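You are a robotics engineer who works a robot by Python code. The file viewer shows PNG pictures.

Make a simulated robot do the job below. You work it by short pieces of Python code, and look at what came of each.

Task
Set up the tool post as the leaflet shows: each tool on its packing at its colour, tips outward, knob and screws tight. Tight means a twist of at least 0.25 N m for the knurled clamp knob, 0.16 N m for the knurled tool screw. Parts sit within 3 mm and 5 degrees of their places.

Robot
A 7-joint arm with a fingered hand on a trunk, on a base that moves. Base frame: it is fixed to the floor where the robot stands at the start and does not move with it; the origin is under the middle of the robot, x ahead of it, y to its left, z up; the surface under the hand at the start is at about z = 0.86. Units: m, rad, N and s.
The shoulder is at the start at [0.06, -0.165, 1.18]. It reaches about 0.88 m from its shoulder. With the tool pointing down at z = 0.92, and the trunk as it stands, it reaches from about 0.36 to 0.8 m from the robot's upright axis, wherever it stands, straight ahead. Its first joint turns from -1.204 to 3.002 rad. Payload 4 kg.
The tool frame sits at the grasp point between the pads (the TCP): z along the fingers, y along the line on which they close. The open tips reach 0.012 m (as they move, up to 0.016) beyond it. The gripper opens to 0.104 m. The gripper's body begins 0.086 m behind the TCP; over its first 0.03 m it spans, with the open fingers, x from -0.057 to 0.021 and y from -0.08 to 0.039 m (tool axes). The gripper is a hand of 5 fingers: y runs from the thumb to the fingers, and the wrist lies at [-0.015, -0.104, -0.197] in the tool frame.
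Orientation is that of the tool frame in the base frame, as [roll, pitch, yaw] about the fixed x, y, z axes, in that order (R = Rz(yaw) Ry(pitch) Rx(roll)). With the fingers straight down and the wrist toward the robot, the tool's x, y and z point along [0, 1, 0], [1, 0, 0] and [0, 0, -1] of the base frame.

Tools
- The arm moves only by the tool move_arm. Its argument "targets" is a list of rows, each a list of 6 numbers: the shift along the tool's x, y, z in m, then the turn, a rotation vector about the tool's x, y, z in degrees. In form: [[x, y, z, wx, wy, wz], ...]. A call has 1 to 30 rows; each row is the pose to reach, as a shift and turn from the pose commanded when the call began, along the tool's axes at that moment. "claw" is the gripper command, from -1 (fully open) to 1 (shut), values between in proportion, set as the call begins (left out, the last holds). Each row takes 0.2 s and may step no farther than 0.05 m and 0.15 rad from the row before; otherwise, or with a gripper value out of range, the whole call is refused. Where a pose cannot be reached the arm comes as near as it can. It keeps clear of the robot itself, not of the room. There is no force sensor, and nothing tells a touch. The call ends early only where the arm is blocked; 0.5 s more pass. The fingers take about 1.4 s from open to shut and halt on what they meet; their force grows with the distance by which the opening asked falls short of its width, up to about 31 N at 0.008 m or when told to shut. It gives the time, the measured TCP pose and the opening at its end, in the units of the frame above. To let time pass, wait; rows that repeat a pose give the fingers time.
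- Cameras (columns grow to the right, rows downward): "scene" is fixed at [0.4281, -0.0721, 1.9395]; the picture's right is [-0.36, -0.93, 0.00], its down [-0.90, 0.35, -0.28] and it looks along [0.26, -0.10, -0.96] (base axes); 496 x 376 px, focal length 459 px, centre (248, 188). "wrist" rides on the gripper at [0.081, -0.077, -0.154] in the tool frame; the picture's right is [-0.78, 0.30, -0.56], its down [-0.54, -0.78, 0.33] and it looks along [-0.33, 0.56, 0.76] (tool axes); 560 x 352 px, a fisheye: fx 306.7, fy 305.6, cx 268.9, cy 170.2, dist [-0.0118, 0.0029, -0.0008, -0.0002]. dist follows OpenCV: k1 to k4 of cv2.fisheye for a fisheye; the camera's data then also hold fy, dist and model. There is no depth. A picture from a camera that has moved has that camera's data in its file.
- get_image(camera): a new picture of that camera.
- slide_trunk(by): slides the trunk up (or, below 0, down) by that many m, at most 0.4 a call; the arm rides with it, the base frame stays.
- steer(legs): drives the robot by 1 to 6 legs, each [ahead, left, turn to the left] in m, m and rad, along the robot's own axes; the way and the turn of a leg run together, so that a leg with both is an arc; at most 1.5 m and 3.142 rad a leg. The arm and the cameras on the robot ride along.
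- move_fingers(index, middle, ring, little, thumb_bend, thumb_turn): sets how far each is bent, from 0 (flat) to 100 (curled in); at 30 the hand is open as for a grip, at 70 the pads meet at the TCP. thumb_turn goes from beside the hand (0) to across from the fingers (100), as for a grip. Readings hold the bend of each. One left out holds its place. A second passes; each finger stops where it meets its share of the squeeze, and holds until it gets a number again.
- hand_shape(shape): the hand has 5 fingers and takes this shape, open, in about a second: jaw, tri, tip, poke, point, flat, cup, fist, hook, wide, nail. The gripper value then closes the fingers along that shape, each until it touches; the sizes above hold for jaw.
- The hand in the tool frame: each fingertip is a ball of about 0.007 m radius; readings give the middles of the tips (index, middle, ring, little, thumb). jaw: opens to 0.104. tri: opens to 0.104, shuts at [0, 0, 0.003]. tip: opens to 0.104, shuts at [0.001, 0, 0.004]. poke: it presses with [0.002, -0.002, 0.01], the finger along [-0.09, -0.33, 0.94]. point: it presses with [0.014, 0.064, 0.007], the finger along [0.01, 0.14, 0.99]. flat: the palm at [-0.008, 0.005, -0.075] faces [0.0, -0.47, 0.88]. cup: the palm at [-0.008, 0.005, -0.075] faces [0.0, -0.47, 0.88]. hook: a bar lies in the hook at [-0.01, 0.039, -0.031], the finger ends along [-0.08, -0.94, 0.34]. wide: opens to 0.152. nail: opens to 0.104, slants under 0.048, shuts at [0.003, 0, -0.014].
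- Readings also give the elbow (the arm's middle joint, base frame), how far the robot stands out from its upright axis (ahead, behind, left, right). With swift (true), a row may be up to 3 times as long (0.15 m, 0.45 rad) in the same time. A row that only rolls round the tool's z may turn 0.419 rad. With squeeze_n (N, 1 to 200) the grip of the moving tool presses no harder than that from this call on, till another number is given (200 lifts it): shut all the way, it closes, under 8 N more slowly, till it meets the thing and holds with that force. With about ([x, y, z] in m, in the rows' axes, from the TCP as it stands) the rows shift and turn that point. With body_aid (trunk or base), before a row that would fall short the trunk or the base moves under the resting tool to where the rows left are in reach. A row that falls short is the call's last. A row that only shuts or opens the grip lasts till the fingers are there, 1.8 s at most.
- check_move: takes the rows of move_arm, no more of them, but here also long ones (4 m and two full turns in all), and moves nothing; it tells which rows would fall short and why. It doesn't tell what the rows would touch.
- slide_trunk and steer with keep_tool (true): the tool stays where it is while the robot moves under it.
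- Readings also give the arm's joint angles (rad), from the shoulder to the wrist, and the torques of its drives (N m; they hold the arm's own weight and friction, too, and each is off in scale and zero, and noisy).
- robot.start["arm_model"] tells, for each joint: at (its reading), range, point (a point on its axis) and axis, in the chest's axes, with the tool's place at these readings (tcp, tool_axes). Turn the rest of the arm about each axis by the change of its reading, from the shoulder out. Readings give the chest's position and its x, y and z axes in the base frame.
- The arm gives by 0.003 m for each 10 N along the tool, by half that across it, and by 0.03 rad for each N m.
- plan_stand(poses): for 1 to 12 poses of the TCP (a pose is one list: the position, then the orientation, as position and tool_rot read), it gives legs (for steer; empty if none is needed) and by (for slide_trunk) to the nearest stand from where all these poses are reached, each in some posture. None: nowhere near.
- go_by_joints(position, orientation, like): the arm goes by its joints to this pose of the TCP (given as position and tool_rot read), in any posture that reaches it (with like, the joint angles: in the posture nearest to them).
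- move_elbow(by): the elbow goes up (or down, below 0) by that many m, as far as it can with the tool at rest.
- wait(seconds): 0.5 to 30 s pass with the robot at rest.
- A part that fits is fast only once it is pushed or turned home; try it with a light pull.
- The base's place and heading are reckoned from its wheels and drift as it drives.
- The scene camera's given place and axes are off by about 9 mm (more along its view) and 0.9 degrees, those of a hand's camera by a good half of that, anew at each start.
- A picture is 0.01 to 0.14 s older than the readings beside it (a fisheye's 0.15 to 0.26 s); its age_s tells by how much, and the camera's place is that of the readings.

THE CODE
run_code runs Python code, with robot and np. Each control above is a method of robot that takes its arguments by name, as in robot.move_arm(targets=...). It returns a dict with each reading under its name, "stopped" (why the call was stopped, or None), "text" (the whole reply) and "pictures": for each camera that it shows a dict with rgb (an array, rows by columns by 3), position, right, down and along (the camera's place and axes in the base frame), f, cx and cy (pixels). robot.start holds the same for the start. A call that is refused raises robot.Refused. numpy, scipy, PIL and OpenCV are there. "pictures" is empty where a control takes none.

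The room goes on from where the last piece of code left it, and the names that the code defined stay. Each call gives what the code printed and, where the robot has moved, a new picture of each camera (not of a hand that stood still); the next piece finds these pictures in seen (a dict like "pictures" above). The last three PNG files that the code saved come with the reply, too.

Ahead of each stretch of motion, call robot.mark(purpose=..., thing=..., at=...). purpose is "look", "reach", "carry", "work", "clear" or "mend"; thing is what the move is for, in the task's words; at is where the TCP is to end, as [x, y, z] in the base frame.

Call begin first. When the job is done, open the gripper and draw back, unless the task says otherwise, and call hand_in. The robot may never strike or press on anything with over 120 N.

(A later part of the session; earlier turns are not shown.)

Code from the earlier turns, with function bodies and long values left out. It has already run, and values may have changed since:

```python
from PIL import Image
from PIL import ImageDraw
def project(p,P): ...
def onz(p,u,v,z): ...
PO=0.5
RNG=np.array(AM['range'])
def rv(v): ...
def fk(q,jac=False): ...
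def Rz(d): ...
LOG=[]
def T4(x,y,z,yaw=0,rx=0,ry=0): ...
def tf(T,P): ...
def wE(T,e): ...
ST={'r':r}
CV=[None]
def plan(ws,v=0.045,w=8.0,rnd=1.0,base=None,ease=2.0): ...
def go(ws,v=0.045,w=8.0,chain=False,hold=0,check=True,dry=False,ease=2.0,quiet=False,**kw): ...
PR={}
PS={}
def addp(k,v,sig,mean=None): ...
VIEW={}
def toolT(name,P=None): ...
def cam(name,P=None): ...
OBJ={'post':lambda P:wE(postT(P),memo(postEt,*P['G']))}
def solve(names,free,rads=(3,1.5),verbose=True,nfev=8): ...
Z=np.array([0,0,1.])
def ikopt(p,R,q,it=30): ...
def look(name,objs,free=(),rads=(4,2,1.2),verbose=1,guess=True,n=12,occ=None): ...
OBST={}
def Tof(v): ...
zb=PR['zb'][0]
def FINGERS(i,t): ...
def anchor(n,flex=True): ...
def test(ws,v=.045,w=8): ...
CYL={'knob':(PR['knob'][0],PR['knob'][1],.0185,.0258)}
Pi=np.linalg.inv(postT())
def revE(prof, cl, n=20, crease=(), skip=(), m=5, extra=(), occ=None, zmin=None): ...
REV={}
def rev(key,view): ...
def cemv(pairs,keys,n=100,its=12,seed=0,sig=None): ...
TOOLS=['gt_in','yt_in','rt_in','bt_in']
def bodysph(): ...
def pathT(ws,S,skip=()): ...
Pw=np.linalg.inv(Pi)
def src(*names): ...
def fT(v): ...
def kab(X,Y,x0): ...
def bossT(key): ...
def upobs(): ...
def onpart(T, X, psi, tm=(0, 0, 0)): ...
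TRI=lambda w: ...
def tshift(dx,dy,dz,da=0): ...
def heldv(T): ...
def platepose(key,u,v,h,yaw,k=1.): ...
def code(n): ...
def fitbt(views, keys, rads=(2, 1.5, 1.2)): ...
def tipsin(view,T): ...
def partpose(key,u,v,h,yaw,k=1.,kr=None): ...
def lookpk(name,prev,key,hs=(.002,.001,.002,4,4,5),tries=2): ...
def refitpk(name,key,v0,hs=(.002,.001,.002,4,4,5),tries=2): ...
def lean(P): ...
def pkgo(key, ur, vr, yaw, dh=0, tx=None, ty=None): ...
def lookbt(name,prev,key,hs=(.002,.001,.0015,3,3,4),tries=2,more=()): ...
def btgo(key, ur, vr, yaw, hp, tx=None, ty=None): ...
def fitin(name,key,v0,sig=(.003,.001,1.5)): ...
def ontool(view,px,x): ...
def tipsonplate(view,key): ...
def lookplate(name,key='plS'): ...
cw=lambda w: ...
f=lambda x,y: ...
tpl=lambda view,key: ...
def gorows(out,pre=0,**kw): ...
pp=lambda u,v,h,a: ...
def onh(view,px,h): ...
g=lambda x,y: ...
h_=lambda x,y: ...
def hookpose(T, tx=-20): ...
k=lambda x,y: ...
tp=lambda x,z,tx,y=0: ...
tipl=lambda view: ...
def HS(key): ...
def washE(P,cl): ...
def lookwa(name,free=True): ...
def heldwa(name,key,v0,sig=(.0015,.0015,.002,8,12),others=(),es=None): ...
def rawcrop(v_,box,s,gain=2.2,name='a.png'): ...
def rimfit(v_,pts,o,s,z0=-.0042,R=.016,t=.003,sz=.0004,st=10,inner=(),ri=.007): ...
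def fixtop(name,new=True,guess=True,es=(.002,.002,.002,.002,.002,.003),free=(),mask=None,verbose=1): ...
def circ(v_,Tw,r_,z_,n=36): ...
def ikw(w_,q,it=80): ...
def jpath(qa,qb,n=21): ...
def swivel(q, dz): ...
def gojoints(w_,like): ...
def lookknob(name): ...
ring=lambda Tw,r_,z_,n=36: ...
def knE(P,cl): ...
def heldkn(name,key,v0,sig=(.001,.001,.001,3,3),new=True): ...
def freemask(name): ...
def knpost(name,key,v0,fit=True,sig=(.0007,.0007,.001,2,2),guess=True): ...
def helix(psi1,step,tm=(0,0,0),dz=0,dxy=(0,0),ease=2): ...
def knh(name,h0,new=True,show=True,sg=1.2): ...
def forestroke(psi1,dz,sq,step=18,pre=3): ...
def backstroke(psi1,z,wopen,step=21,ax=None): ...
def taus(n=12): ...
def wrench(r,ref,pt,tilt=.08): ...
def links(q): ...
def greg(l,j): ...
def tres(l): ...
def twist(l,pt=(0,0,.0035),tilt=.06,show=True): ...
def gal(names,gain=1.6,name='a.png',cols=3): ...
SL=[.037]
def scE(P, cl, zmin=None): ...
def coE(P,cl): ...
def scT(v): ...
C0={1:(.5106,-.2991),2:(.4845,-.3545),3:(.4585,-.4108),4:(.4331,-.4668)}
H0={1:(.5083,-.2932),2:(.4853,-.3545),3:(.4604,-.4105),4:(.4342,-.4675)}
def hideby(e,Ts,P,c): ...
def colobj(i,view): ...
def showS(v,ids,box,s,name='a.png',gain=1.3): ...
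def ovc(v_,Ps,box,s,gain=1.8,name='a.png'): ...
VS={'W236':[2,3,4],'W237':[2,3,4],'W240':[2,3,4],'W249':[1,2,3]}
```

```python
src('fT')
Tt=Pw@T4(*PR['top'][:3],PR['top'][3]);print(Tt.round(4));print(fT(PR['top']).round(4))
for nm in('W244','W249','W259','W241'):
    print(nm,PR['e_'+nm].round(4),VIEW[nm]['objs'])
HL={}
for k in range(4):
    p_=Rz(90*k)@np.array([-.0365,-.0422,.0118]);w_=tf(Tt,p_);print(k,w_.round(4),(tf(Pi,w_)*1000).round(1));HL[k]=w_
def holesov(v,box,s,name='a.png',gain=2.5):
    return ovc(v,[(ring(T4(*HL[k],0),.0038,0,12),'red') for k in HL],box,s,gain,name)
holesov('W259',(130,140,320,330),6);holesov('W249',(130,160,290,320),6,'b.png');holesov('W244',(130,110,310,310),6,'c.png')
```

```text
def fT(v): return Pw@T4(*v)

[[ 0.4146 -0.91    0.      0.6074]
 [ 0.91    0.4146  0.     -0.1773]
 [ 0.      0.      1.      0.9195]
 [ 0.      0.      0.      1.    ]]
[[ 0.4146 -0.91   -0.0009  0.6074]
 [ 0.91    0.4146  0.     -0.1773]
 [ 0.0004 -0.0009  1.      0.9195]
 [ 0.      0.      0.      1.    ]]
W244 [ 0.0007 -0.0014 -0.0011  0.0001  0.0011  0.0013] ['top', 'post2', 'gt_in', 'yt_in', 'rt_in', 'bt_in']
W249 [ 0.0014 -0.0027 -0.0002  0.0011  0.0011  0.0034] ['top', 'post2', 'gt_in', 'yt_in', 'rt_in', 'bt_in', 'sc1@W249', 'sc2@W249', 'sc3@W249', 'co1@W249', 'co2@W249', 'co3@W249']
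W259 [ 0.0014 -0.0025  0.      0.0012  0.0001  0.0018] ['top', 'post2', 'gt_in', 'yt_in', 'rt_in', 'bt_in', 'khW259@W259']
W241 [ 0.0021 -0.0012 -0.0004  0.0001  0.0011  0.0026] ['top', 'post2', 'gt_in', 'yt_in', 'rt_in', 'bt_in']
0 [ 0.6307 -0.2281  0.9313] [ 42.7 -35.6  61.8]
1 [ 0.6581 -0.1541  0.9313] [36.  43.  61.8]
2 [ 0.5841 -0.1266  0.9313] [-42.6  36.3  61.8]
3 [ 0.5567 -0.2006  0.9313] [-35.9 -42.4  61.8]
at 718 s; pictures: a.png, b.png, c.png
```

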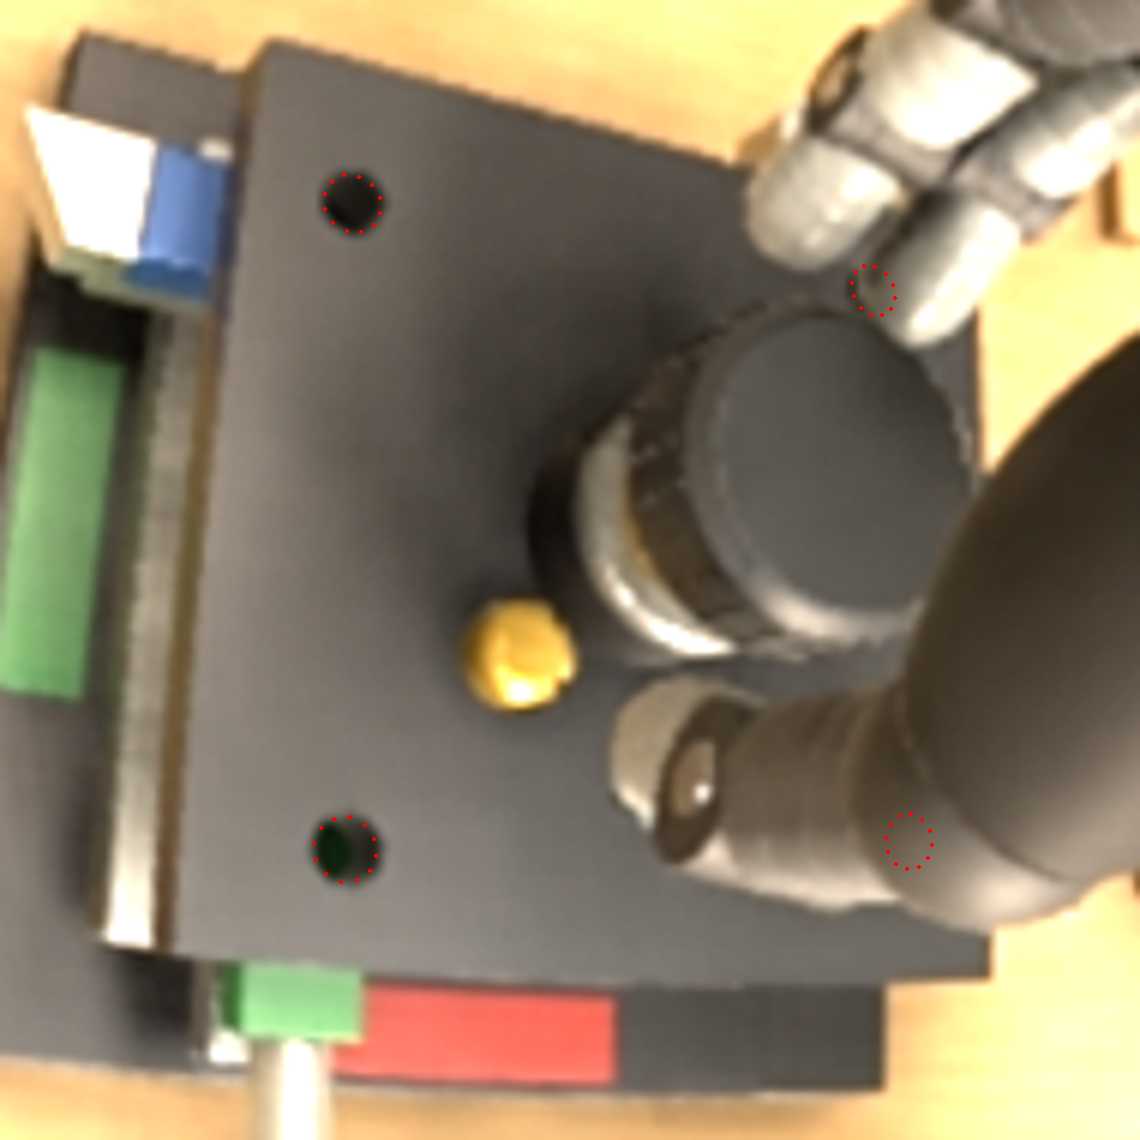

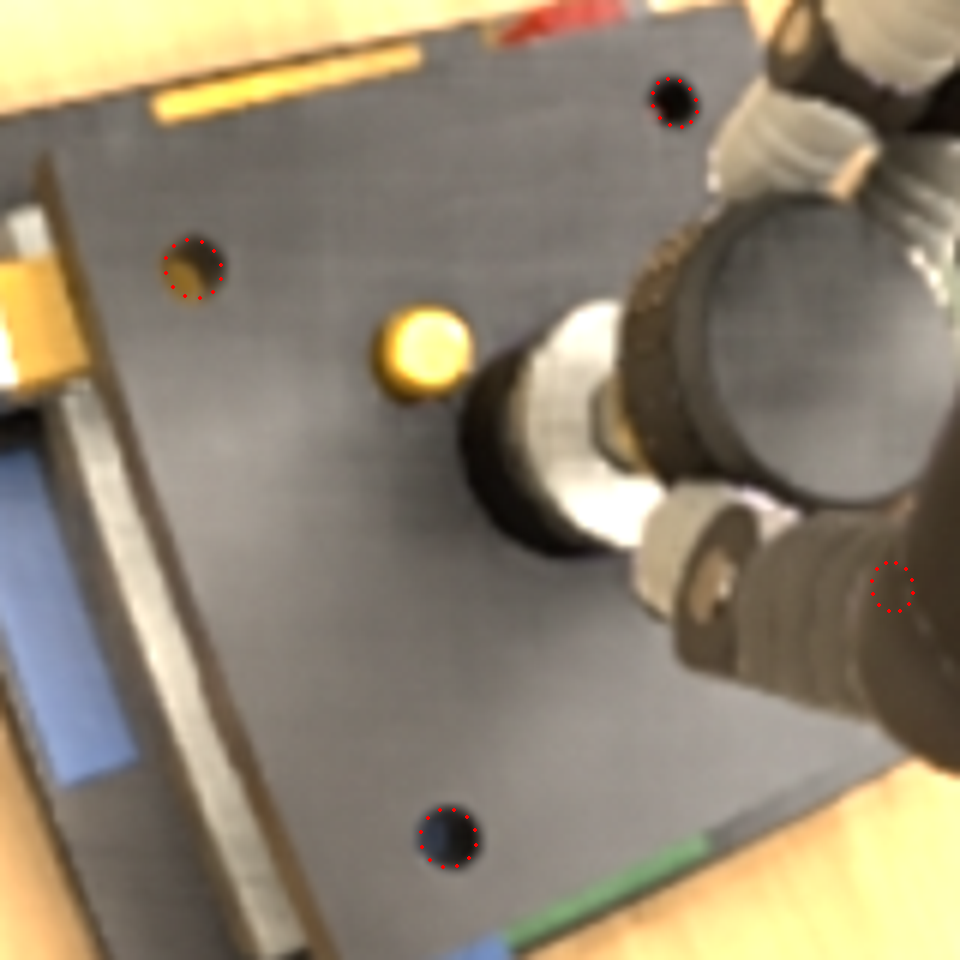

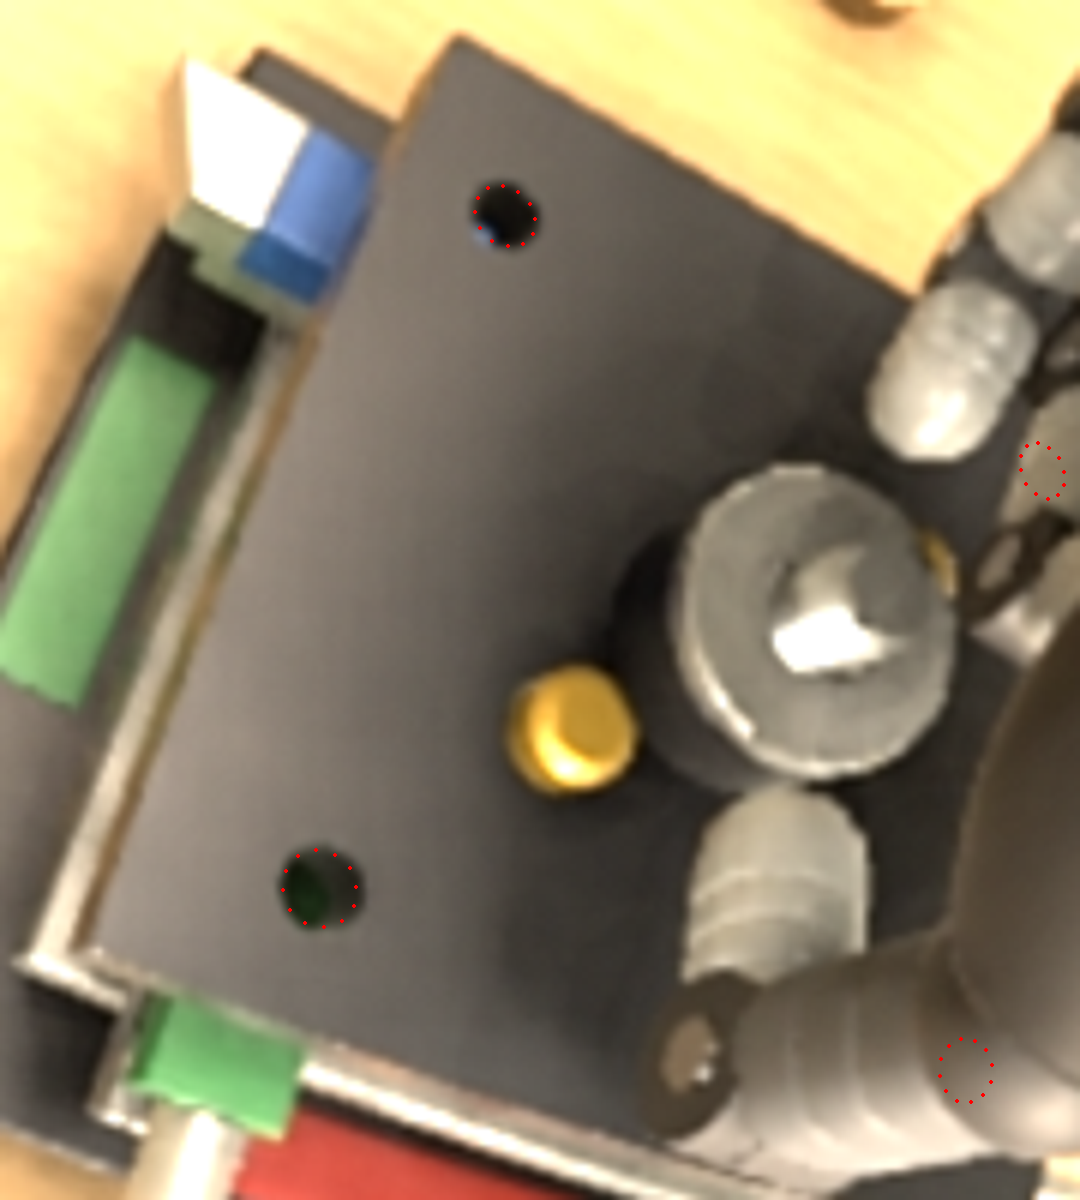

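```python
for k in TOOLS+['gp_in','rp_in','yp_in','bp_in']: print(k,(PR[k][:3]*1000).round(1),PR[k][3:].round(1),PS[k][1])
old={k:PR[k].copy() for k in TOOLS};oldS={k:PS[k] for k in TOOLS}
vs=['W241','W244','W249','W251','W253','W255','W257','W259']
vs=[v for v in vs if 'top' in VIEW[v]['objs']];print(vs)
for k in TOOLS: PS[k]=(PR[k].copy(),np.array([.001,.001,.0003,1,.2,.2][:len(PR[k])]))
solve(vs,TOOLS,(2,1.4,1.1))
for k in TOOLS: print(k,((PR[k]-old[k])[:3]*1000).round(1),(PR[k]-old[k])[3:].round(1))
print([ (k,PR[k].round(4)) for k in PR if k.isupper() and len(PR[k])<14])
```

```text
gt_in [  23.7   36.5 1513.2] [] [0.001 0.001 1.   ]
yt_in [  23.4   36.8 -531.4] [] [0.001 0.001 1.   ]
rt_in [ 23.3  36.8 -42.5] [] [0.001 0.001 1.   ]
bt_in [  24.1   36.5 -297.4] [] [0.001 0.001 1.   ]
gp_in [ 23.6  36.6 407.7] [] [0.01  0.003 3.   ]
rp_in [   23.6    36.5 -1104.7] [] [0.01  0.003 3.   ]
yp_in [  23.7   36.9 -758.9] [] [0.01  0.003 3.   ]
bp_in [  24.8   36.8 -400. ] [] [0.01  0.003 3.   ]
['W241', 'W244', 'W249', 'W251', 'W253', 'W255', 'W257', 'W259']
gt_in [0.024  0.0364 1.5132] +- [0.0001 0.0002 0.0003]
yt_in [ 0.023   0.0367 -0.5314] +- [0.0001 0.0001 0.0003]
rt_in [ 0.0232  0.0368 -0.0425] +- [0.0002 0.001  0.0003]
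bt_in [ 0.0237  0.036  -0.2974] +- [0.0002 0.0001 0.0003]
{'W241': (107, 0.26), 'W244': (103, 0.31), 'W249': (470, 0.22), 'W251': (159, 0.2), 'W253': (174, 0.28), 'W255': (176, 0.29), 'W257': (199, 0.28), 'W259': (161, 0.22)} cost 612.2 76.9
gt_in [ 0.3 -0.1 -0. ] []
yt_in [-0.5 -0.1  0. ] []
rt_in [-0.1  0.   0. ] []
bt_in [-0.4 -0.5  0. ] []
[('X', array([ 0.002 ,  0.0047, -0.0097,  0.0033,  0.0052,  0.003 ])), ('SCN', array([-0.0061, -0.0047, -0.0121, -0.0007, -0.0085, -0.0044])), ('G', array([0.0748, 0.0119, 0.0556, 0.0272, 0.0592, 0.0724, 0.0242, 0.0171, 0.0062, 0.0281, 0.0498])), ('LG', array([ 0.0474,  0.0503,  0.0116, -0.0275, -0.0113,  0.0143,  0.0283, -0.023 ,  0.0449])), ('PG', array([0.0561, 0.0118, 0.0144, 0.0257, 0.008 , 0.0171, 0.0057, 0.0365, 0.0422, 0.0038])), ('RG', array([0.1007, 0.0076, 0.0072])), ('LR', array([0.1898, 0.327 , 0.2767, 0.0077, 0.0074])), ('TG', array([0.0883, 0.01  , 0.008 , 0.0158])), ('KG', array([0.0188, 0.0253, 0.0183, 0.0249, 0.0125, 0.0121])), ('TR', array([ 0.1493,  0.1886, -0.3144, -0.2943,  0.0074])), ('PNG', array([0.006 , 0.0337, 0.0016, 0.0132, 0.0097, 0.0077])), ('SG', array([0.0078, 0.0764, 0.0055, 0.0913, 0.0016])), ('WG', array([0.0159, 0.0067, 0.003 ])), ('KN', array([0.0166, 0.0272, 0.0188, 0.0248, 0.0126, 0.0125])), ('SC', array([0.0126, 0.0013, 0.0137, 0.0037])), ('CO', array([0.0108, 0.0141, 0.005 ]))]
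at 718 s; pictures: none, as the robot has not moved
```

```python
for k in TOOLS: PS[k]=oldS[k]
def triS(tips,mid=True):
    S=[]
    def chain(L):
        for (a,ra),(b,rb) in zip(L,L[1:]):
            for u in np.linspace(0,1,7): S.append(np.r_[np.array(a)*(1-u)+np.array(b)*u,ra*(1-u)+rb*u])
    i,m,t=[np.array(tips[j]) for j in(0,1,4)]
    Fi,Ft=FINGERS(i,t);chain(Fi);chain(Ft)
    if mid: Fm=FINGERS(m,t)[0];Fm[-1]=([-.014,.042,-.07],.011);chain(Fm)
    return np.array(S)
def sphov(v,S,box,s,gain=2,name='a.png'):
    T=toolT(v);c=cam(v)['position'];Ps=[]
    for x in S:
        p_=tf(T,x[:3]);d=p_-c;d/=np.linalg.norm(d);a=np.cross(d,Z);a/=np.linalg.norm(a);b=np.cross(d,a);an=np.arange(20)*np.pi/10
        Ps.append((p_+x[3]*(np.cos(an)[:,None]*a+np.sin(an)[:,None]*b),'red'))
    return ovc(v,Ps,box,s,gain,name)
tp=VIEW['W259']['p']['r']['fingertips'];S=triS(tp);sphov('W259',S[[0,6,13,20,21,27,34,41,42,48,55,62]],(220,90,420,330),5)
print(S[[0,6,13,20,21,27,34,41,42,48,55,62]].round(4))
for l in LOG[-40:]:
    print(l['t'],l['shape'],l['width'],l['bend'],[l['fingertips'][j] for j in(0,1,4)])
```

```text
[[ 0.0092  0.0323  0.0041  0.007 ]
 [ 0.0092  0.0393 -0.0099  0.008 ]
 [ 0.0092  0.0439 -0.0309  0.009 ]
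 [ 0.003   0.042  -0.07    0.011 ]
 [-0.0014 -0.0336  0.0028  0.008 ]
 [-0.0014 -0.0362 -0.0167  0.0095]
 [ 0.003  -0.036  -0.055   0.012 ]
 [ 0.003  -0.03   -0.07    0.02  ]
 [-0.0079  0.0313  0.0038  0.007 ]
 [-0.0079  0.0385 -0.0101  0.008 ]
 [-0.0079  0.0433 -0.0311  0.009 ]
 [-0.014   0.042  -0.07    0.011 ]]
594.9 tri 0.0609 [47.0, 50.0, 100.0, 100.0, 46.0, 99.0] [[0.0088, 0.0371, 0.004], [-0.0074, 0.0328, 0.0039], [0.0009, -0.0439, 0.0028]]
596.5 tri 0.0609 [47.0, 50.0, 100.0, 100.0, 46.0, 99.0] [[0.0088, 0.0371, 0.004], [-0.0074, 0.0328, 0.0039], [0.0009, -0.0439, 0.0028]]
598.2 tri 0.0604 [47.0, 50.0, 100.0, 100.0, 46.0, 99.0] [[0.0088, 0.0371, 0.004], [-0.0074, 0.0328, 0.0039], [0.0009, -0.0439, 0.0028]]
603.8 tri 0.0856 [37.0, 36.0, 95.0, 96.0, 38.0, 98.0] [[0.009, 0.0498, 0.0039], [-0.0078, 0.0515, 0.0041], [0.0002, -0.0513, 0.0035]]
611.1 tri 0.0856 [37.0, 37.0, 95.0, 96.0, 38.0, 98.0] [[0.009, 0.0498, 0.0039], [-0.0078, 0.0515, 0.0041], [0.0002, -0.0513, 0.0035]]
612.0 nail 0.1006 [32.0, 92.0, 95.0, 96.0, 30.0, 97.0] [[0.0009, 0.0559, 0.0035], [-0.0087, -0.0036, -0.0454], [-0.0001, -0.0589, 0.0015]]
615.6 nail 0.0426 [63.0, 93.0, 95.0, 96.0, 41.0, 100.0] [[0.0014, 0.0281, -0.0144], [-0.0092, -0.0044, -0.0472], [0.0015, -0.0292, -0.0149]]
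617.3 nail 0.0426 [63.0, 93.0, 95.0, 96.0, 41.0, 100.0] [[0.0014, 0.0274, -0.0138], [-0.0092, -0.0044, -0.0472], [0.0015, -0.0292, -0.0149]]
621.0 nail 0.0416 [65.0, 93.0, 95.0, 96.0, 41.0, 100.0] [[0.0014, 0.0264, -0.0147], [-0.0092, -0.0044, -0.0472], [0.0015, -0.0292, -0.0149]]
622.8 nail 0.0261 [71.0, 97.0, 99.0, 100.0, 50.0, 100.0] [[0.0031, 0.02, -0.0139], [-0.0093, -0.0039, -0.0522], [0.0015, -0.0217, -0.0153]]
624.3 nail 0.0254 [71.0, 100.0, 100.0, 100.0, 50.0, 100.0] [[0.0031, 0.02, -0.0139], [-0.0091, -0.0034, -0.0588], [0.0015, -0.0217, -0.0153]]
629.2 nail 0.0254 [71.0, 100.0, 100.0, 100.0, 50.0, 100.0] [[0.0031, 0.02, -0.0139], [-0.0091, -0.0034, -0.0588], [0.0023, -0.0213, -0.0149]]
630.4 nail 0.0254 [71.0, 100.0, 100.0, 100.0, 50.0, 100.0] [[0.0031, 0.02, -0.0139], [-0.0091, -0.0034, -0.0588], [0.0023, -0.0213, -0.0149]]
631.9 nail 0.0251 [71.0, 100.0, 100.0, 100.0, 50.0, 100.0] [[0.0031, 0.0191, -0.0145], [-0.0091, -0.0034, -0.0588], [0.0023, -0.0213, -0.0149]]
633.1 nail 0.0252 [71.0, 100.0, 100.0, 100.0, 50.0, 100.0] [[0.0031, 0.0191, -0.0145], [-0.0091, -0.0034, -0.0588], [0.0023, -0.0213, -0.0149]]
634.8 nail 0.0423 [63.0, 93.0, 95.0, 96.0, 42.0, 100.0] [[0.0018, 0.028, -0.0141], [-0.0086, -0.0042, -0.0463], [0.0015, -0.0287, -0.0151]]
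637.8 nail 0.0423 [63.0, 93.0, 95.0, 96.0, 42.0, 100.0] [[0.0018, 0.028, -0.0141], [-0.0086, -0.0042, -0.0463], [0.0015, -0.0287, -0.0151]]
642.4 nail 0.0423 [63.0, 93.0, 95.0, 96.0, 42.0, 100.0] [[0.0018, 0.028, -0.0141], [-0.0086, -0.0042, -0.0463], [0.0015, -0.0287, -0.0151]]
643.3 tri 0.096 [31.0, 34.0, 95.0, 96.0, 31.0, 97.0] [[0.0077, 0.0565, 0.0031], [-0.0086, 0.0537, 0.0037], [0.0014, -0.0573, 0.0015]]
647.1 tri 0.0507 [51.0, 51.0, 95.0, 96.0, 50.0, 100.0] [[0.0095, 0.031, 0.0041], [-0.0097, 0.0317, 0.0043], [-0.0012, -0.0332, 0.003]]
648.6 tri 0.0507 [51.0, 51.0, 95.0, 96.0, 50.0, 100.0] [[0.0095, 0.031, 0.0041], [-0.0097, 0.0317, 0.0043], [-0.0012, -0.0332, 0.003]]
650.6 tri 0.0305 [60.0, 59.0, 100.0, 100.0, 57.0, 100.0] [[0.0086, 0.0191, 0.0043], [-0.0091, 0.0211, 0.0039], [0.0, -0.0252, 0.0023]]
653.1 tri 0.0305 [60.0, 59.0, 100.0, 100.0, 57.0, 100.0] [[0.0086, 0.0191, 0.0043], [-0.0091, 0.0211, 0.0039], [0.0, -0.0252, 0.0023]]
657.5 tri 0.0304 [60.0, 59.0, 100.0, 100.0, 56.0, 100.0] [[0.0086, 0.0191, 0.0043], [-0.008, 0.0208, 0.0037], [0.0, -0.0252, 0.0023]]
659.7 tri 0.0296 [60.0, 59.0, 100.0, 100.0, 56.0, 100.0] [[0.0086, 0.0191, 0.0043], [-0.009, 0.0221, 0.0034], [0.0005, -0.024, 0.0038]]
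660.8 tri 0.031 [59.0, 59.0, 100.0, 100.0, 57.0, 100.0] [[0.0086, 0.0212, 0.0038], [-0.0074, 0.0223, 0.0041], [0.0011, -0.0238, 0.002]]
665.4 tri 0.0302 [59.0, 58.0, 100.0, 100.0, 57.0, 100.0] [[0.0086, 0.0212, 0.0038], [-0.0074, 0.0223, 0.0041], [0.0008, -0.0234, 0.0019]]
670.6 tri 0.0522 [49.0, 49.0, 95.0, 96.0, 50.0, 100.0] [[0.0094, 0.0328, 0.0037], [-0.0079, 0.034, 0.0044], [0.0, -0.0347, 0.0024]]
676.6 tri 0.028 [59.0, 61.0, 100.0, 100.0, 56.0, 100.0] [[0.009, 0.0214, 0.0043], [-0.009, 0.0186, 0.004], [0.001, -0.0239, 0.0023]]
681.5 tri 0.0503 [50.0, 51.0, 95.0, 96.0, 51.0, 100.0] [[0.0072, 0.0333, 0.0038], [-0.0069, 0.0314, 0.0038], [0.0002, -0.0321, 0.003]]
686.5 tri 0.0283 [59.0, 60.0, 100.0, 100.0, 57.0, 100.0] [[0.0091, 0.0214, 0.0038], [-0.0085, 0.0205, 0.0039], [-0.0003, -0.025, 0.0031]]
691.6 tri 0.0499 [50.0, 51.0, 95.0, 96.0, 51.0, 100.0] [[0.0087, 0.0318, 0.0039], [-0.009, 0.0315, 0.0042], [0.0003, -0.0329, 0.0027]]
697.0 tri 0.0294 [59.0, 61.0, 100.0, 100.0, 57.0, 100.0] [[0.0097, 0.0216, 0.0042], [-0.0086, 0.0199, 0.0026], [0.0006, -0.0236, 0.0032]]
702.2 tri 0.0503 [50.0, 51.0, 95.0, 96.0, 50.0, 100.0] [[0.0088, 0.0313, 0.0044], [-0.0091, 0.0312, 0.0039], [0.0003, -0.0324, 0.0034]]
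707.8 tri 0.0251 [58.0, 64.0, 100.0, 100.0, 58.0, 100.0] [[0.0095, 0.0228, 0.0043], [-0.0092, 0.0165, 0.0016], [-0.0081, -0.0195, 0.001]]
709.7 tri 0.0505 [51.0, 51.0, 96.0, 96.0, 51.0, 100.0] [[0.0087, 0.0321, 0.0038], [-0.0088, 0.0318, 0.0035], [0.0001, -0.0339, 0.0033]]
712.4 tri 0.0505 [51.0, 51.0, 95.0, 96.0, 51.0, 100.0] [[0.0087, 0.0321, 0.0038], [-0.0088, 0.0318, 0.0035], [0.0001, -0.0339, 0.0033]]
715.3 tri 0.0279 [60.0, 58.0, 100.0, 100.0, 58.0, 100.0] [[0.01, 0.0206, 0.0037], [-0.0089, 0.0229, 0.0038], [0.0005, -0.0228, 0.0031]]
716.6 tri 0.026 [61.0, 57.0, 100.0, 100.0, 58.0, 100.0] [[0.0089, 0.0187, 0.0036], [-0.0089, 0.0229, 0.0038], [-0.0062, -0.0231, 0.0021]]
718.4 tri 0.0505 [51.0, 51.0, 95.0, 96.0, 51.0, 100.0] [[0.0092, 0.0323, 0.0041], [-0.0079, 0.0313, 0.0038], [-0.0014, -0.0336, 0.0028]]
at 718 s; pictures: a.png
```

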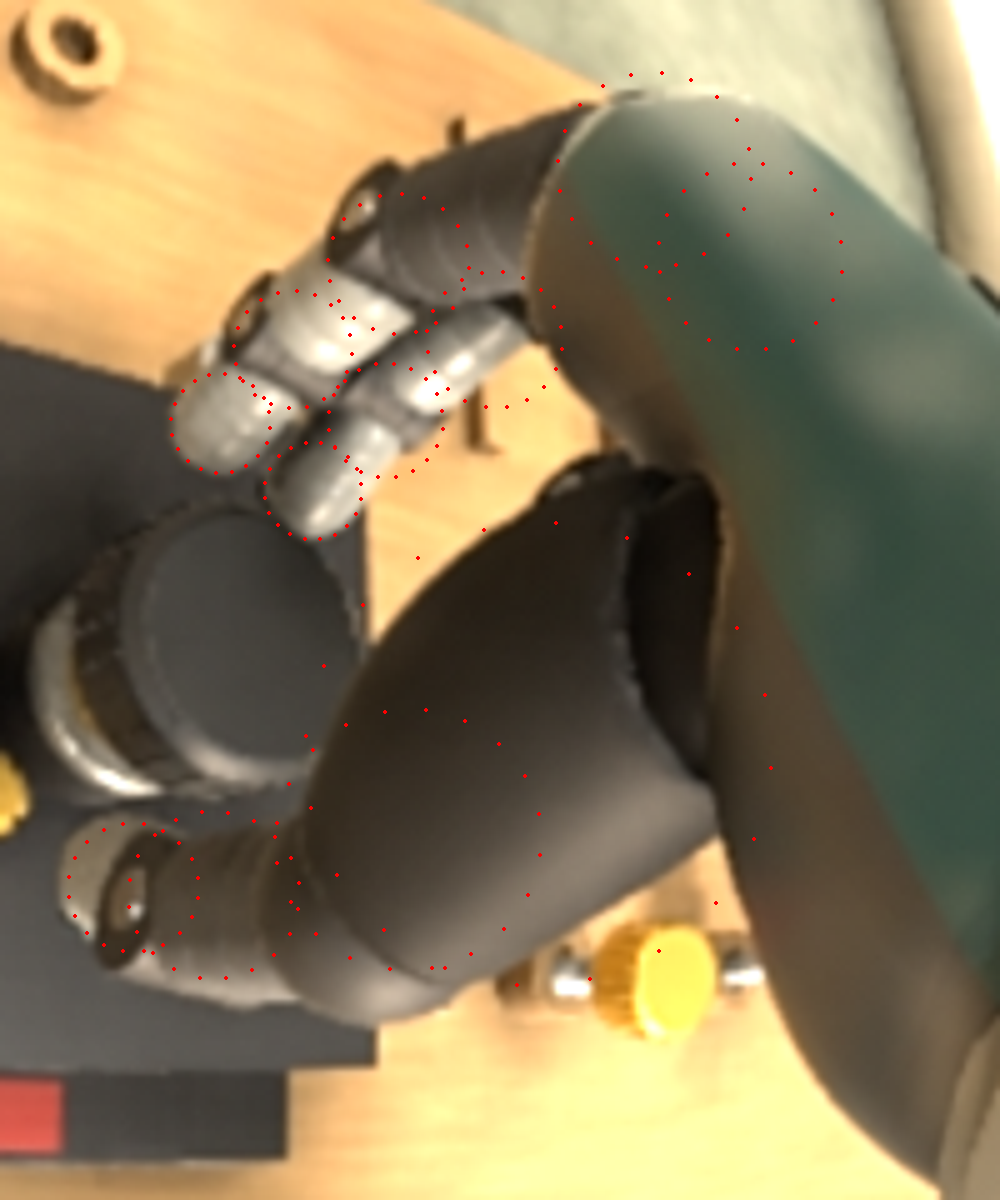

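```python
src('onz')
def ontoolx(v,px,x):
    c=cam(v);T=toolT(v);Ti=np.linalg.inv(T);a=tf(Ti,c['position']);b=tf(Ti,onz(c,*px,c['position'][2]-.1));d=b-a;return ((a+d*(x/1000-a[0])/d[0])*1000).round(1)
for nm,px,x in(('DIP',(269,154),16.5),('PIP',(293,131.4),17.5),('IP',(245,269),8.5)): print(nm,ontoolx('W259',px,x))
print([(v,VIEW[v]['p']['r']['width'],VIEW[v]['p']['r']['shape']) for v in VIEW if v.startswith('W') and 'r' in VIEW[v]['p'] and VIEW[v]['p']['r'].get('shape') in('tri','tip')])
rawcrop('W249',(220,90,420,330),5,2)
```

```text
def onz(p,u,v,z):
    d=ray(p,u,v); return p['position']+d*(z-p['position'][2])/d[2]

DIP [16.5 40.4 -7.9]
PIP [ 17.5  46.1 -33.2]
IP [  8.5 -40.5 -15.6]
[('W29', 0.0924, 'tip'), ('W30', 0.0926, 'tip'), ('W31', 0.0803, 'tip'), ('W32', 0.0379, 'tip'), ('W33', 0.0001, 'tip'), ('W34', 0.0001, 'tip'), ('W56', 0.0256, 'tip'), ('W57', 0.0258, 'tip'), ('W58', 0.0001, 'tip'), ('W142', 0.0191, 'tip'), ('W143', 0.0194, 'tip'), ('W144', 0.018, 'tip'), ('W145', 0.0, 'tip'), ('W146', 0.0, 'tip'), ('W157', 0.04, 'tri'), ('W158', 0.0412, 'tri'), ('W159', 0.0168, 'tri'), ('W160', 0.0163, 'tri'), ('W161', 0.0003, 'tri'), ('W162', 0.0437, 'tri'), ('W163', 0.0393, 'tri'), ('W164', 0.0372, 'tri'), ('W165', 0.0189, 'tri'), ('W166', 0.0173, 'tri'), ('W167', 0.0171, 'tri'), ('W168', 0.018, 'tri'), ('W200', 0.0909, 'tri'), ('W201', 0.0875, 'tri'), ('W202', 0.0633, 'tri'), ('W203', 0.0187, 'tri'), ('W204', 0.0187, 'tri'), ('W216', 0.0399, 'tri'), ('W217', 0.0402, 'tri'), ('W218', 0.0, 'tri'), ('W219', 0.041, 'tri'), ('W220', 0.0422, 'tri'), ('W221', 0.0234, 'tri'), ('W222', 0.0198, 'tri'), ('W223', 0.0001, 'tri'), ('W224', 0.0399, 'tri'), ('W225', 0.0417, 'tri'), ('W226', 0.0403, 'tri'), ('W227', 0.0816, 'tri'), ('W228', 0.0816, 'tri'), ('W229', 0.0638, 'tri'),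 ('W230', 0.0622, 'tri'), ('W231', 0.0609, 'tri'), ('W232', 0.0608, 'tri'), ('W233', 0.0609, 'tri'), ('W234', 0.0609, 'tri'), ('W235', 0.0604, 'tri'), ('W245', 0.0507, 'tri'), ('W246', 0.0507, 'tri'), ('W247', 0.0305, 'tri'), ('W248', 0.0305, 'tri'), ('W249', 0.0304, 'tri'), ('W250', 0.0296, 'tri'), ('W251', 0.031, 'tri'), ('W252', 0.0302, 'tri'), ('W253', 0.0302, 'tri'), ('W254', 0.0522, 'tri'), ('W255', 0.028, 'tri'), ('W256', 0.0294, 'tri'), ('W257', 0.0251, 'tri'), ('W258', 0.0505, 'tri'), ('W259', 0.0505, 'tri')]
at 718 s; pictures: a.png
```

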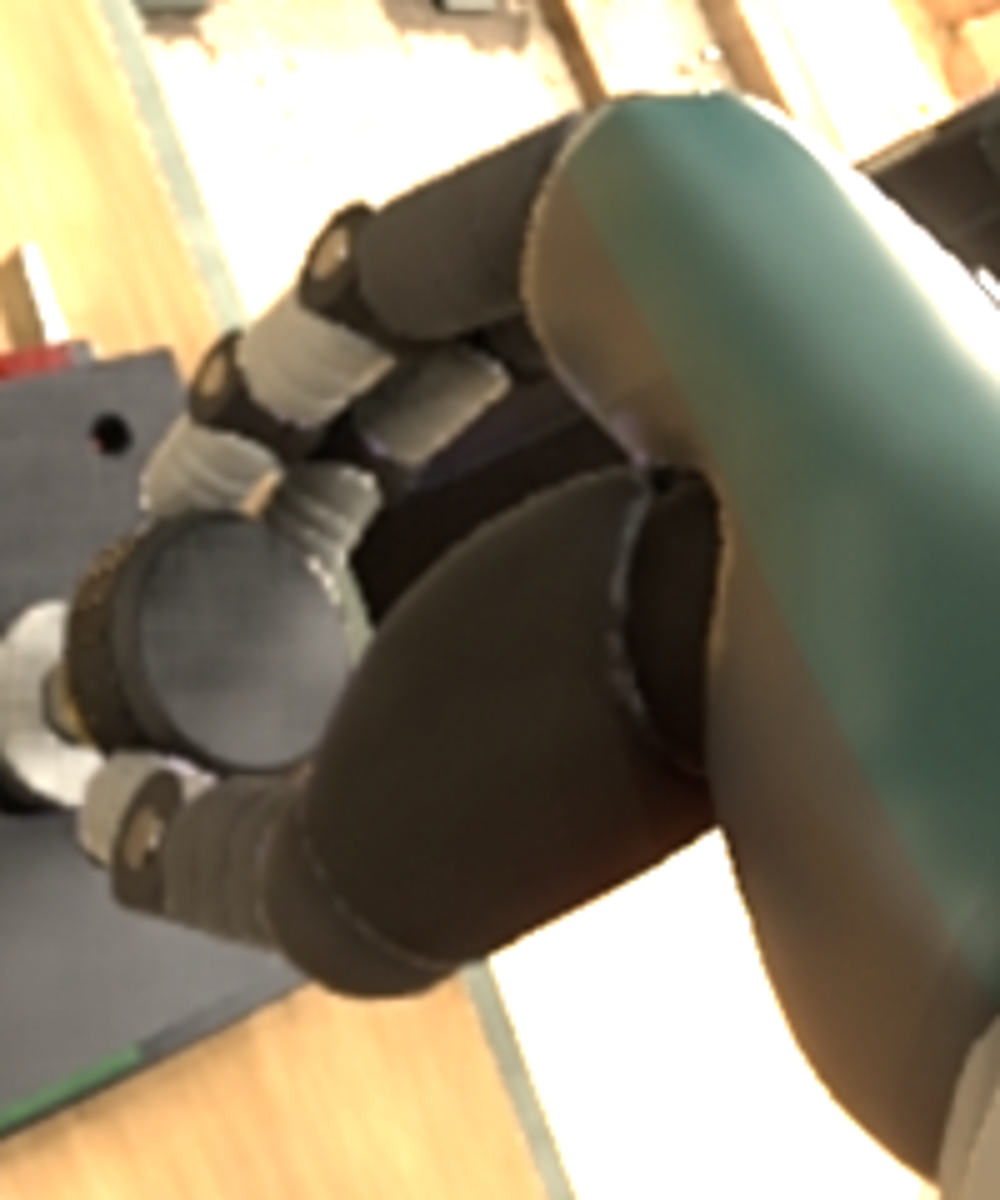

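```python
print(VIEW['W249']['p']['r']['fingertips'])
for nm,px,x in(('DIP',(220+215/5,90+378/5),16.5),('PIP',(220+330/5,90+255/5),17.5),('IP',(220+145/5,90+835/5),9)): print(nm,ontoolx('W249',px,x))
a=rawcrop('W166',(220,90,380,310),5,2);b=rawcrop('W224',(220,90,380,310),5,2);o=Image.new('RGB',(1600,1100));o.paste(a,(0,0));o.paste(b,(800,0));o.save('a.png')
for v in('W166','W224'): print(VIEW[v]['p']['r']['fingertips'])
```

```text
[[0.0086, 0.0191, 0.0043], [-0.008, 0.0208, 0.0037], [-0.0251, -0.0038, -0.0659], [-0.0367, -0.0057, -0.0707], [0.0, -0.0252, 0.0023]]
DIP [16.5 31.2 -5.5]
PIP [ 17.5  40.4 -28.3]
IP [  9.  -33.4 -16.3]
[[0.0083, 0.0171, 0.0039], [-0.0084, 0.0171, 0.0033], [-0.0251, -0.0049, -0.0652], [-0.0363, -0.0065, -0.071], [-0.0003, -0.0205, 0.0026]]
[[0.0089, 0.0271, 0.0038], [-0.0079, 0.0268, 0.0037], [-0.0249, -0.0069, -0.0548], [-0.0359, -0.0083, -0.0624], [-0.0008, -0.0287, 0.0035]]
at 718 s; pictures: a.png
```

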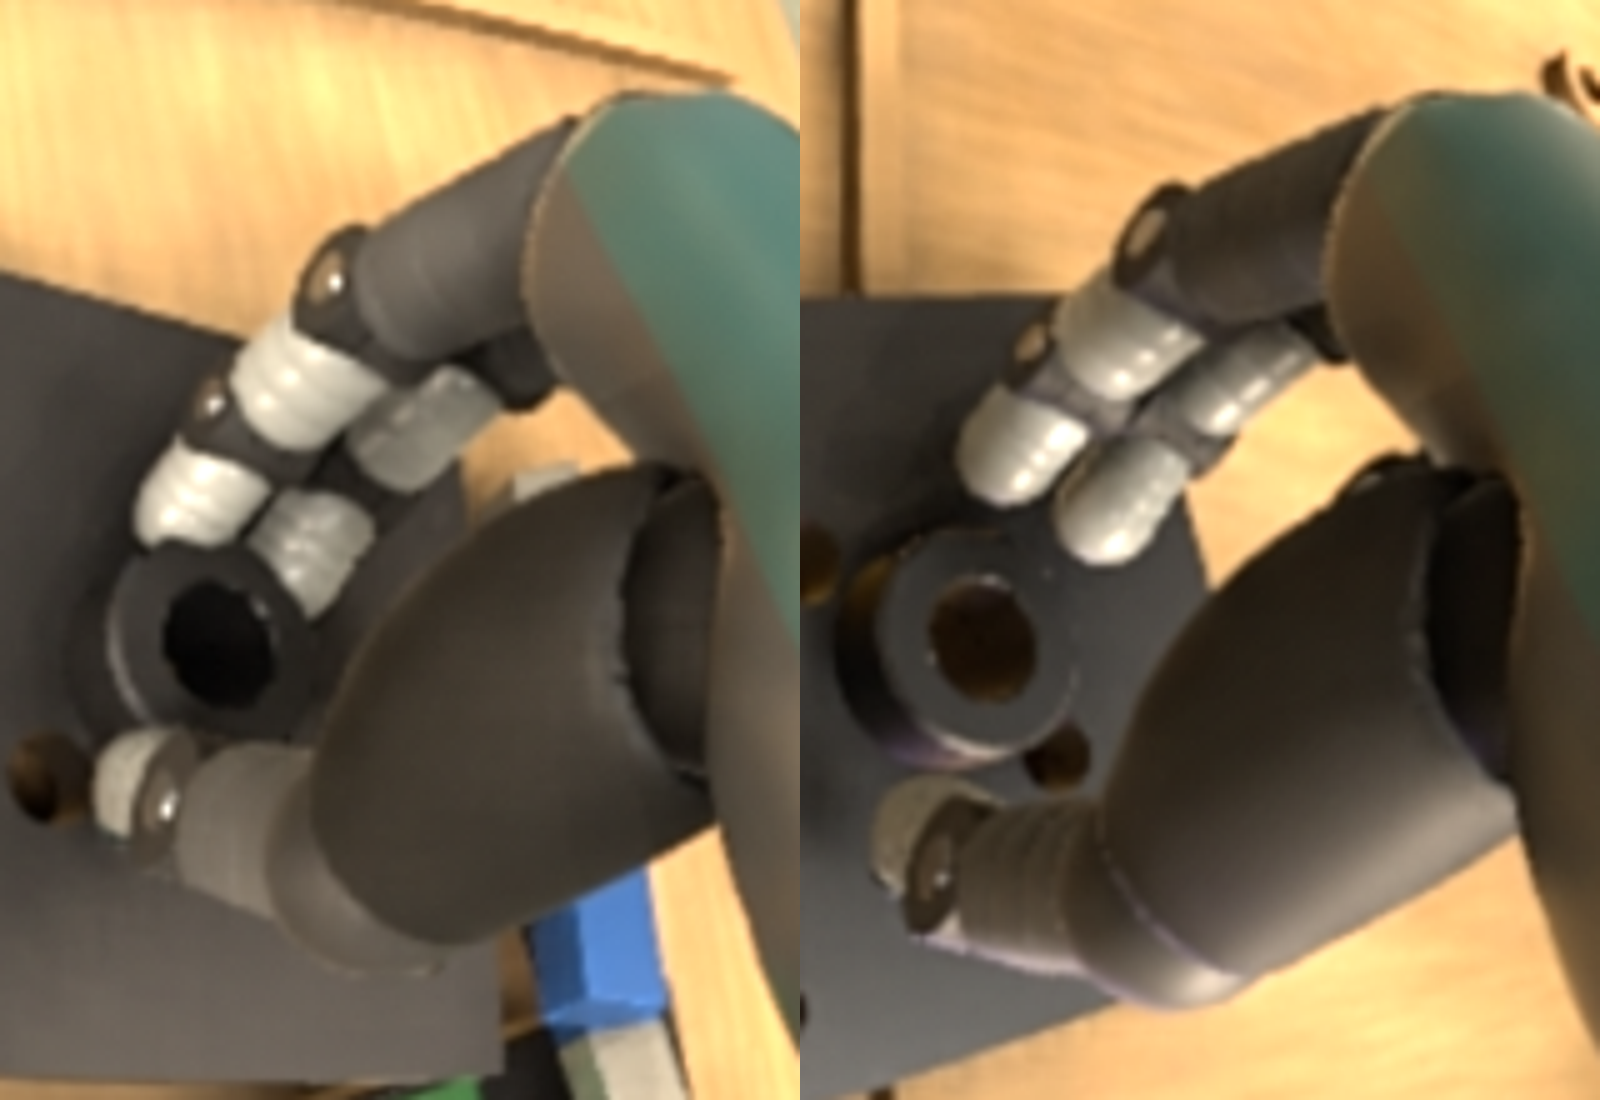

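```python
def TRI2(yi,yt):
    S=[]
    def chain(L,n=7):
        for (a,ra),(b,rb) in zip(L,L[1:]):
            for u in np.linspace(0,1,n): S.append(np.r_[np.array(a)*(1-u)+np.array(b)*u,ra*(1-u)+rb*u])
    k=(yi-19.1)/13.2;kt=(yt-25.2)/8.4
    for x in(8.8,-8.5): chain([((x,yi,4),7.2),((x,31.2+9.2*k,-5.5-2.4*k),8),((x,40.4+5.7*k,-28.3-4.9*k),9),((x-5,42,-70),11)])
    chain([((0,-yt,3),8.3),((0,-33.4-7.1*kt,-16),10),((3,-40-3*kt,-45),12.5),((3,-30,-70),20)])
    return np.r_[np.array(S)/1000,bodysph()]
def knobclear(S,al,hb):
    # knob at angle al from tool +y toward tool +x; ball centres at height hb
    c=55.8*np.array([np.sin(np.radians(al)),np.cos(np.radians(al))]);P=S*1000;h=hb+3.5-P[:,2];rr=np.hypot(P[:,0]-c[0],P[:,1]-c[1])
    d=np.hypot(np.maximum(0,rr-18.8),np.maximum(0,h-107))-P[:,3];return d.min()
for nm,S in(('closed',TRI2(17,19.5)),('open32',TRI2(23,24)),('open36',TRI2(25,26))):
    print(nm)
    for hb in(90,93,96,100,104,108):
        print('  ',hb,[round(knobclear(S,a,hb)) for a in(0,10,20,30,35,40,45,50,60,90,130,140,145,150,155,160,170,180)])
print([0,10,20,30,35,40,45,50,60,90,130,140,145,150,155,160,170,180])
```

```text
closed
   90 [-4, -5, -5, -3, -1, 1, 4, 7, 13, 24, 15, 10, 7, 5, 4, 2, 0, -1]
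   93 [-2, -5, -5, -2, 0, 2, 4, 7, 13, 24, 15, 11, 8, 6, 5, 3, 1, 0]
   96 [-1, -3, -3, -1, 0, 2, 5, 7, 13, 24, 16, 11, 9, 7, 6, 4, 2, 2]
   100 [1, -1, -2, 0, 2, 3, 5, 8, 13, 24, 16, 12, 11, 9, 7, 6, 4, 4]
   104 [2, 1, 0, 2, 3, 5, 6, 9, 13, 24, 17, 14, 12, 10, 9, 8, 6, 6]
   108 [5, 4, 3, 4, 5, 7, 8, 10, 14, 24, 18, 15, 13, 12, 11, 10, 8, 8]
open32
   90 [-6, -8, -8, -5, -2, 1, 4, 7, 13, 26, 14, 9, 6, 4, 1, -1, -4, -5]
   93 [-5, -7, -7, -4, -2, 1, 4, 7, 13, 26, 15, 9, 7, 4, 2, 0, -2, -3]
   96 [-4, -6, -6, -3, -1, 1, 4, 7, 13, 26, 15, 10, 8, 5, 3, 2, -1, -2]
   100 [-3, -4, -4, -2, 0, 2, 5, 7, 13, 26, 16, 11, 9, 7, 5, 3, 1, 0]
   104 [0, -1, -1, 0, 2, 4, 6, 8, 13, 26, 16, 12, 10, 8, 6, 5, 3, 2]
   108 [3, 2, 1, 3, 4, 5, 7, 9, 14, 26, 17, 13, 11, 9, 8, 6, 5, 4]
open36
   90 [-7, -8, -8, -5, -3, 0, 4, 7, 13, 27, 14, 8, 5, 3, 0, -2, -5, -6]
   93 [-6, -8, -8, -5, -2, 1, 4, 7, 13, 27, 14, 9, 6, 4, 1, -1, -4, -5]
   96 [-5, -7, -7, -4, -1, 1, 4, 7, 13, 27, 15, 9, 7, 4, 2, 0, -2, -3]
   100 [-3, -5, -5, -3, -1, 2, 5, 7, 13, 27, 15, 10, 8, 6, 4, 2, -1, -2]
   104 [-1, -2, -2, 0, 1, 3, 6, 8, 13, 27, 16, 11, 9, 7, 5, 3, 1, 0]
   108 [2, 1, 1, 2, 3, 5, 7, 9, 14, 27, 17, 12, 10, 8, 6, 5, 3, 2]
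[0, 10, 20, 30, 35, 40, 45, 50, 60, 90, 130, 140, 145, 150, 155, 160, 170, 180]
at 718 s; pictures: none, as the robot has not moved
```

```python
r=ST['r'];C=np.eye(4);C[:3,:3]=np.array(r['chest axes']).T;C[:3,3]=r['chest position'];Ci=np.linalg.inv(C);q0=np.array(r['joint angles']);print(RNG.T)
print(tf(C,fk(q0,True)[0]),r['position'])
def follow(ws,q):
    b,out=plan(ws,.02,6,base=CV[0]);Q=[]
    for v_ in out:
        Tt=Ci@Tof(v_);q,e,ps=ikopt(Tt[:3,3],Tt[:3,:3],q,12);Q.append(np.r_[q,e])
    return np.array(Q)
for i in(1,2,3,4):
    P_=np.r_[PR['co%d'%i],zb+.048]
    for a in(0,30,60,90,120,150):
        Q=follow([((.58,-.23,1.03),a/2),(P_+[0,0,.05],a),(P_,a)],q0);print(i,a,Q[-1].round(2),'maxq2',Q[:,1].max().round(2),'err',Q[:,7].max().round(4))
```

```text
[[-1.1519 -0.4014 -2.5656  0.0349 -2.8623 -2.0071 -3.002 ]
 [ 2.9671  2.5656  2.5656  2.5133  2.8623  2.0071  3.002 ]]
[ 0.6062 -0.1722  0.9731] [0.6074, -0.1734, 0.9735]
1 0 [ 0.94  1.68 -1.53  2.22  0.6  -0.61  1.06  0.  ] maxq2 1.73 err 0.0
1 30 [ 0.96  1.68 -1.51  2.05  1.52 -0.42 -0.24  0.  ] maxq2 1.73 err 0.0
1 60 [ 0.99  1.6  -1.46  1.86  2.11 -0.73 -1.19  0.  ] maxq2 1.65 err 0.0
1 90 [ 0.61  1.43 -0.96  1.69  2.1  -1.18 -1.59  0.  ] maxq2 1.52 err 0.0
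1 120 [ 0.83  1.28 -1.09  1.58  1.99 -1.54 -1.93  0.  ] maxq2 1.46 err 0.0
1 150 [ 1.41  1.18 -1.81  1.55  2.   -1.62 -2.33  0.  ] maxq2 1.44 err 0.0
2 0 [ 0.92  1.81 -1.57  2.14  0.74 -0.42  0.87  0.  ] maxq2 1.87 err 0.0
2 30 [ 0.99  1.78 -1.58  1.96  1.95 -0.41 -0.73  0.  ] maxq2 1.85 err 0.0
2 60 [ 1.08  1.68 -1.59  1.77  2.27 -0.81 -1.42  0.  ] maxq2 1.73 err 0.0
2 90 [ 0.86  1.54 -1.29  1.61  2.23 -1.2  -1.79  0.  ] maxq2 1.59 err 0.0
2 120 [ 0.63  1.36 -0.9   1.51  1.99 -1.6  -2.07  0.  ] maxq2 1.46 err 0.0
2 150 [ 1.39  1.29 -1.79  1.52  1.96 -1.67 -2.46  0.  ] maxq2 1.44 err 0.0
3 0 [ 0.88  1.9  -1.58  2.03  1.07 -0.25  0.5   0.  ] maxq2 1.98 err 0.0
3 30 [ 1.12  1.85 -1.72  1.84  2.24 -0.51 -1.1   0.  ] maxq2 1.92 err 0.0
3 60 [ 1.17  1.73 -1.7   1.64  2.38 -0.92 -1.62  0.  ] maxq2 1.8 err 0.0
3 90 [ 0.99  1.59 -1.46  1.49  2.3  -1.28 -1.97  0.  ] maxq2 1.65 err 0.0
3 120 [ 0.48  1.43 -0.79  1.42  2.01 -1.64 -2.23  0.  ] maxq2 1.5 err 0.0
3 150 [ 1.31  1.38 -1.71  1.45  1.91 -1.72 -2.6   0.  ] maxq2 1.44 err 0.0
4 0 [ 0.9   1.95 -1.65  1.89  1.92 -0.19 -0.39  0.  ] maxq2 2.04 err 0.0
4 30 [ 1.27  1.9  -1.85  1.68  2.38 -0.66 -1.32  0.  ] maxq2 1.96 err 0.0
4 60 [ 1.24  1.76 -1.78  1.48  2.45 -1.05 -1.78  0.  ] maxq2 1.83 err 0.0
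4 90 [ 1.03  1.61 -1.53  1.33  2.35 -1.37 -2.13  0.  ] maxq2 1.69 err 0.0
4 120 [ 0.57  1.49 -0.94  1.28  2.06 -1.67 -2.42  0.  ] maxq2 1.56 err 0.0
4 150 [ 1.14  1.44 -1.54  1.35  1.85 -1.77 -2.76  0.  ] maxq2 1.48 err 0.0
at 718 s; pictures: none, as the robot has not moved
```

```python
CYL['knob']=(0.6072,-0.1776,.0188,.1075)
for i in(1,2,3,4):
    OBST.pop('s%d'%i,None);CYL['s%d'%i]=(*PR['sc%d'%i][:2],.0128,.052);CYL['co%d'%i]=(*PR['co%d'%i],.011,.0141)
print(anchor('W259',flex=False))
v=CV[0];c1=PR['co1']
ws=[(np.r_[v[:2],1.002],-38),((.597,-.195,1.012),10),((.545,-.262,1.0),80),((c1[0]-.0003,c1[1]+.001,.965),110),((c1[0]-.0003,c1[1]+.001,.921),110)]
pathT(ws,TRI2(32,33.5));test(ws,w=8.4)
Q=follow(ws,q0);print(Q[::3].round(2))
```

```text
[  0.6077  -0.1752   0.973  -44.6483  -0.0364   0.2703]
{'knob': (5.3, 0.0, 21), 's1': (7.5, 0.99, 0), 'post': (18.4, 0.0, 21), 'boss': (21.0, 0.0, 21), 's2': (23.2, 0.99, 45), 'pinA': (24.8, 0.0, 21)}
22 every row is in reach
fingertips at the last pose, as now bent (base frame): [[0.491, -0.27, 0.917], [0.507, -0.264, 0.917], [0.536, -0.295, 0.977], [0.547, -0.292, 0.983], [0.522, -0.328, 0.918]]
[[ 1.65  0.97 -1.97  2.16  0.82 -1.55  2.06  0.  ]
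 [ 1.61  1.09 -1.83  2.23  0.8  -1.47  1.76  0.  ]
 [ 1.51  1.24 -1.71  2.25  0.79 -1.25  1.38  0.  ]
 [ 1.41  1.35 -1.59  2.22  0.92 -1.02  0.95  0.  ]
 [ 1.32  1.44 -1.49  2.16  1.21 -0.83  0.4   0.  ]
 [ 1.22  1.49 -1.4   2.06  1.6  -0.79 -0.23  0.  ]
 [ 1.12  1.49 -1.29  1.95  1.92 -0.92 -0.78  0.  ]
 [ 1.01  1.46 -1.16  1.83  2.07 -1.13 -1.18  0.  ]
 [ 0.86  1.41 -1.02  1.73  2.09 -1.35 -1.5   0.  ]
 [ 0.75  1.36 -0.95  1.65  2.04 -1.49 -1.75  0.  ]
 [ 0.66  1.32 -0.91  1.61  2.   -1.46 -1.8   0.  ]]
at 718 s; pictures: scene, wrist
```

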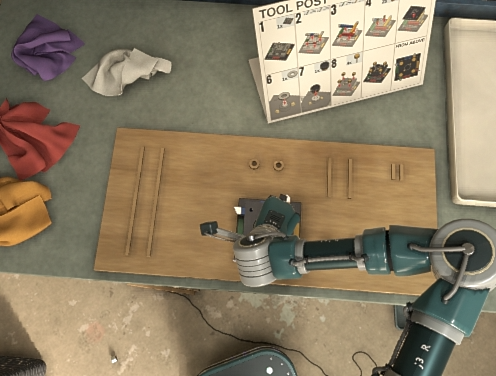

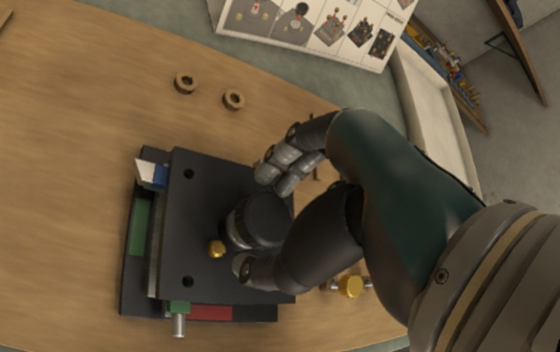

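```python
ws=[(np.r_[v[:2],1.002],-36),((.598,-.190,1.012),35),((.555,-.248,1.0),95),((c1[0]-.0003,c1[1]+.001,.965),110),((c1[0]-.0003,c1[1]+.001,.921),110)]
pathT(ws,TRI2(32,33.5));print(follow(ws,q0)[:,1].max())
robot.mark(purpose='reach',thing='knurled tool screw',at=[float(x) for x in ws[-1][0]])
r=go(ws,v=.04,w=8.4,chain=True)
look('W260',[],guess=False);rawcrop('W260',(0,0,560,352),3,1.4)
```

```text
{'knob': (5.3, 0.0, 21), 's1': (7.5, 0.99, 0), 'post': (18.4, 0.0, 21), 'boss': (21.1, 0.0, 21), 's2': (23.2, 0.99, 45), 'pinA': (24.8, 0.0, 21)}
1.4040780519455505
t 723.1 pose [0.5092, -0.2985, 0.9209, 109.3435, 0.2058, 0.4584] w 0.0505 stopped None | err mm [-1.9 -0.3 -0.1] [-0.66  0.21  0.46]
   q [1.658, 1.337, -2.11, 1.635, 2.238, -1.25, -1.894] tau [12.52, -1.82, 6.23, 1.93, 0.51, -0.24, -0.1] tips [0.0092, 0.0323, 0.0041] [-0.0014, -0.0336, 0.0028] chest z 1.2638
at 723 s; pictures: scene, wrist, a.png
```

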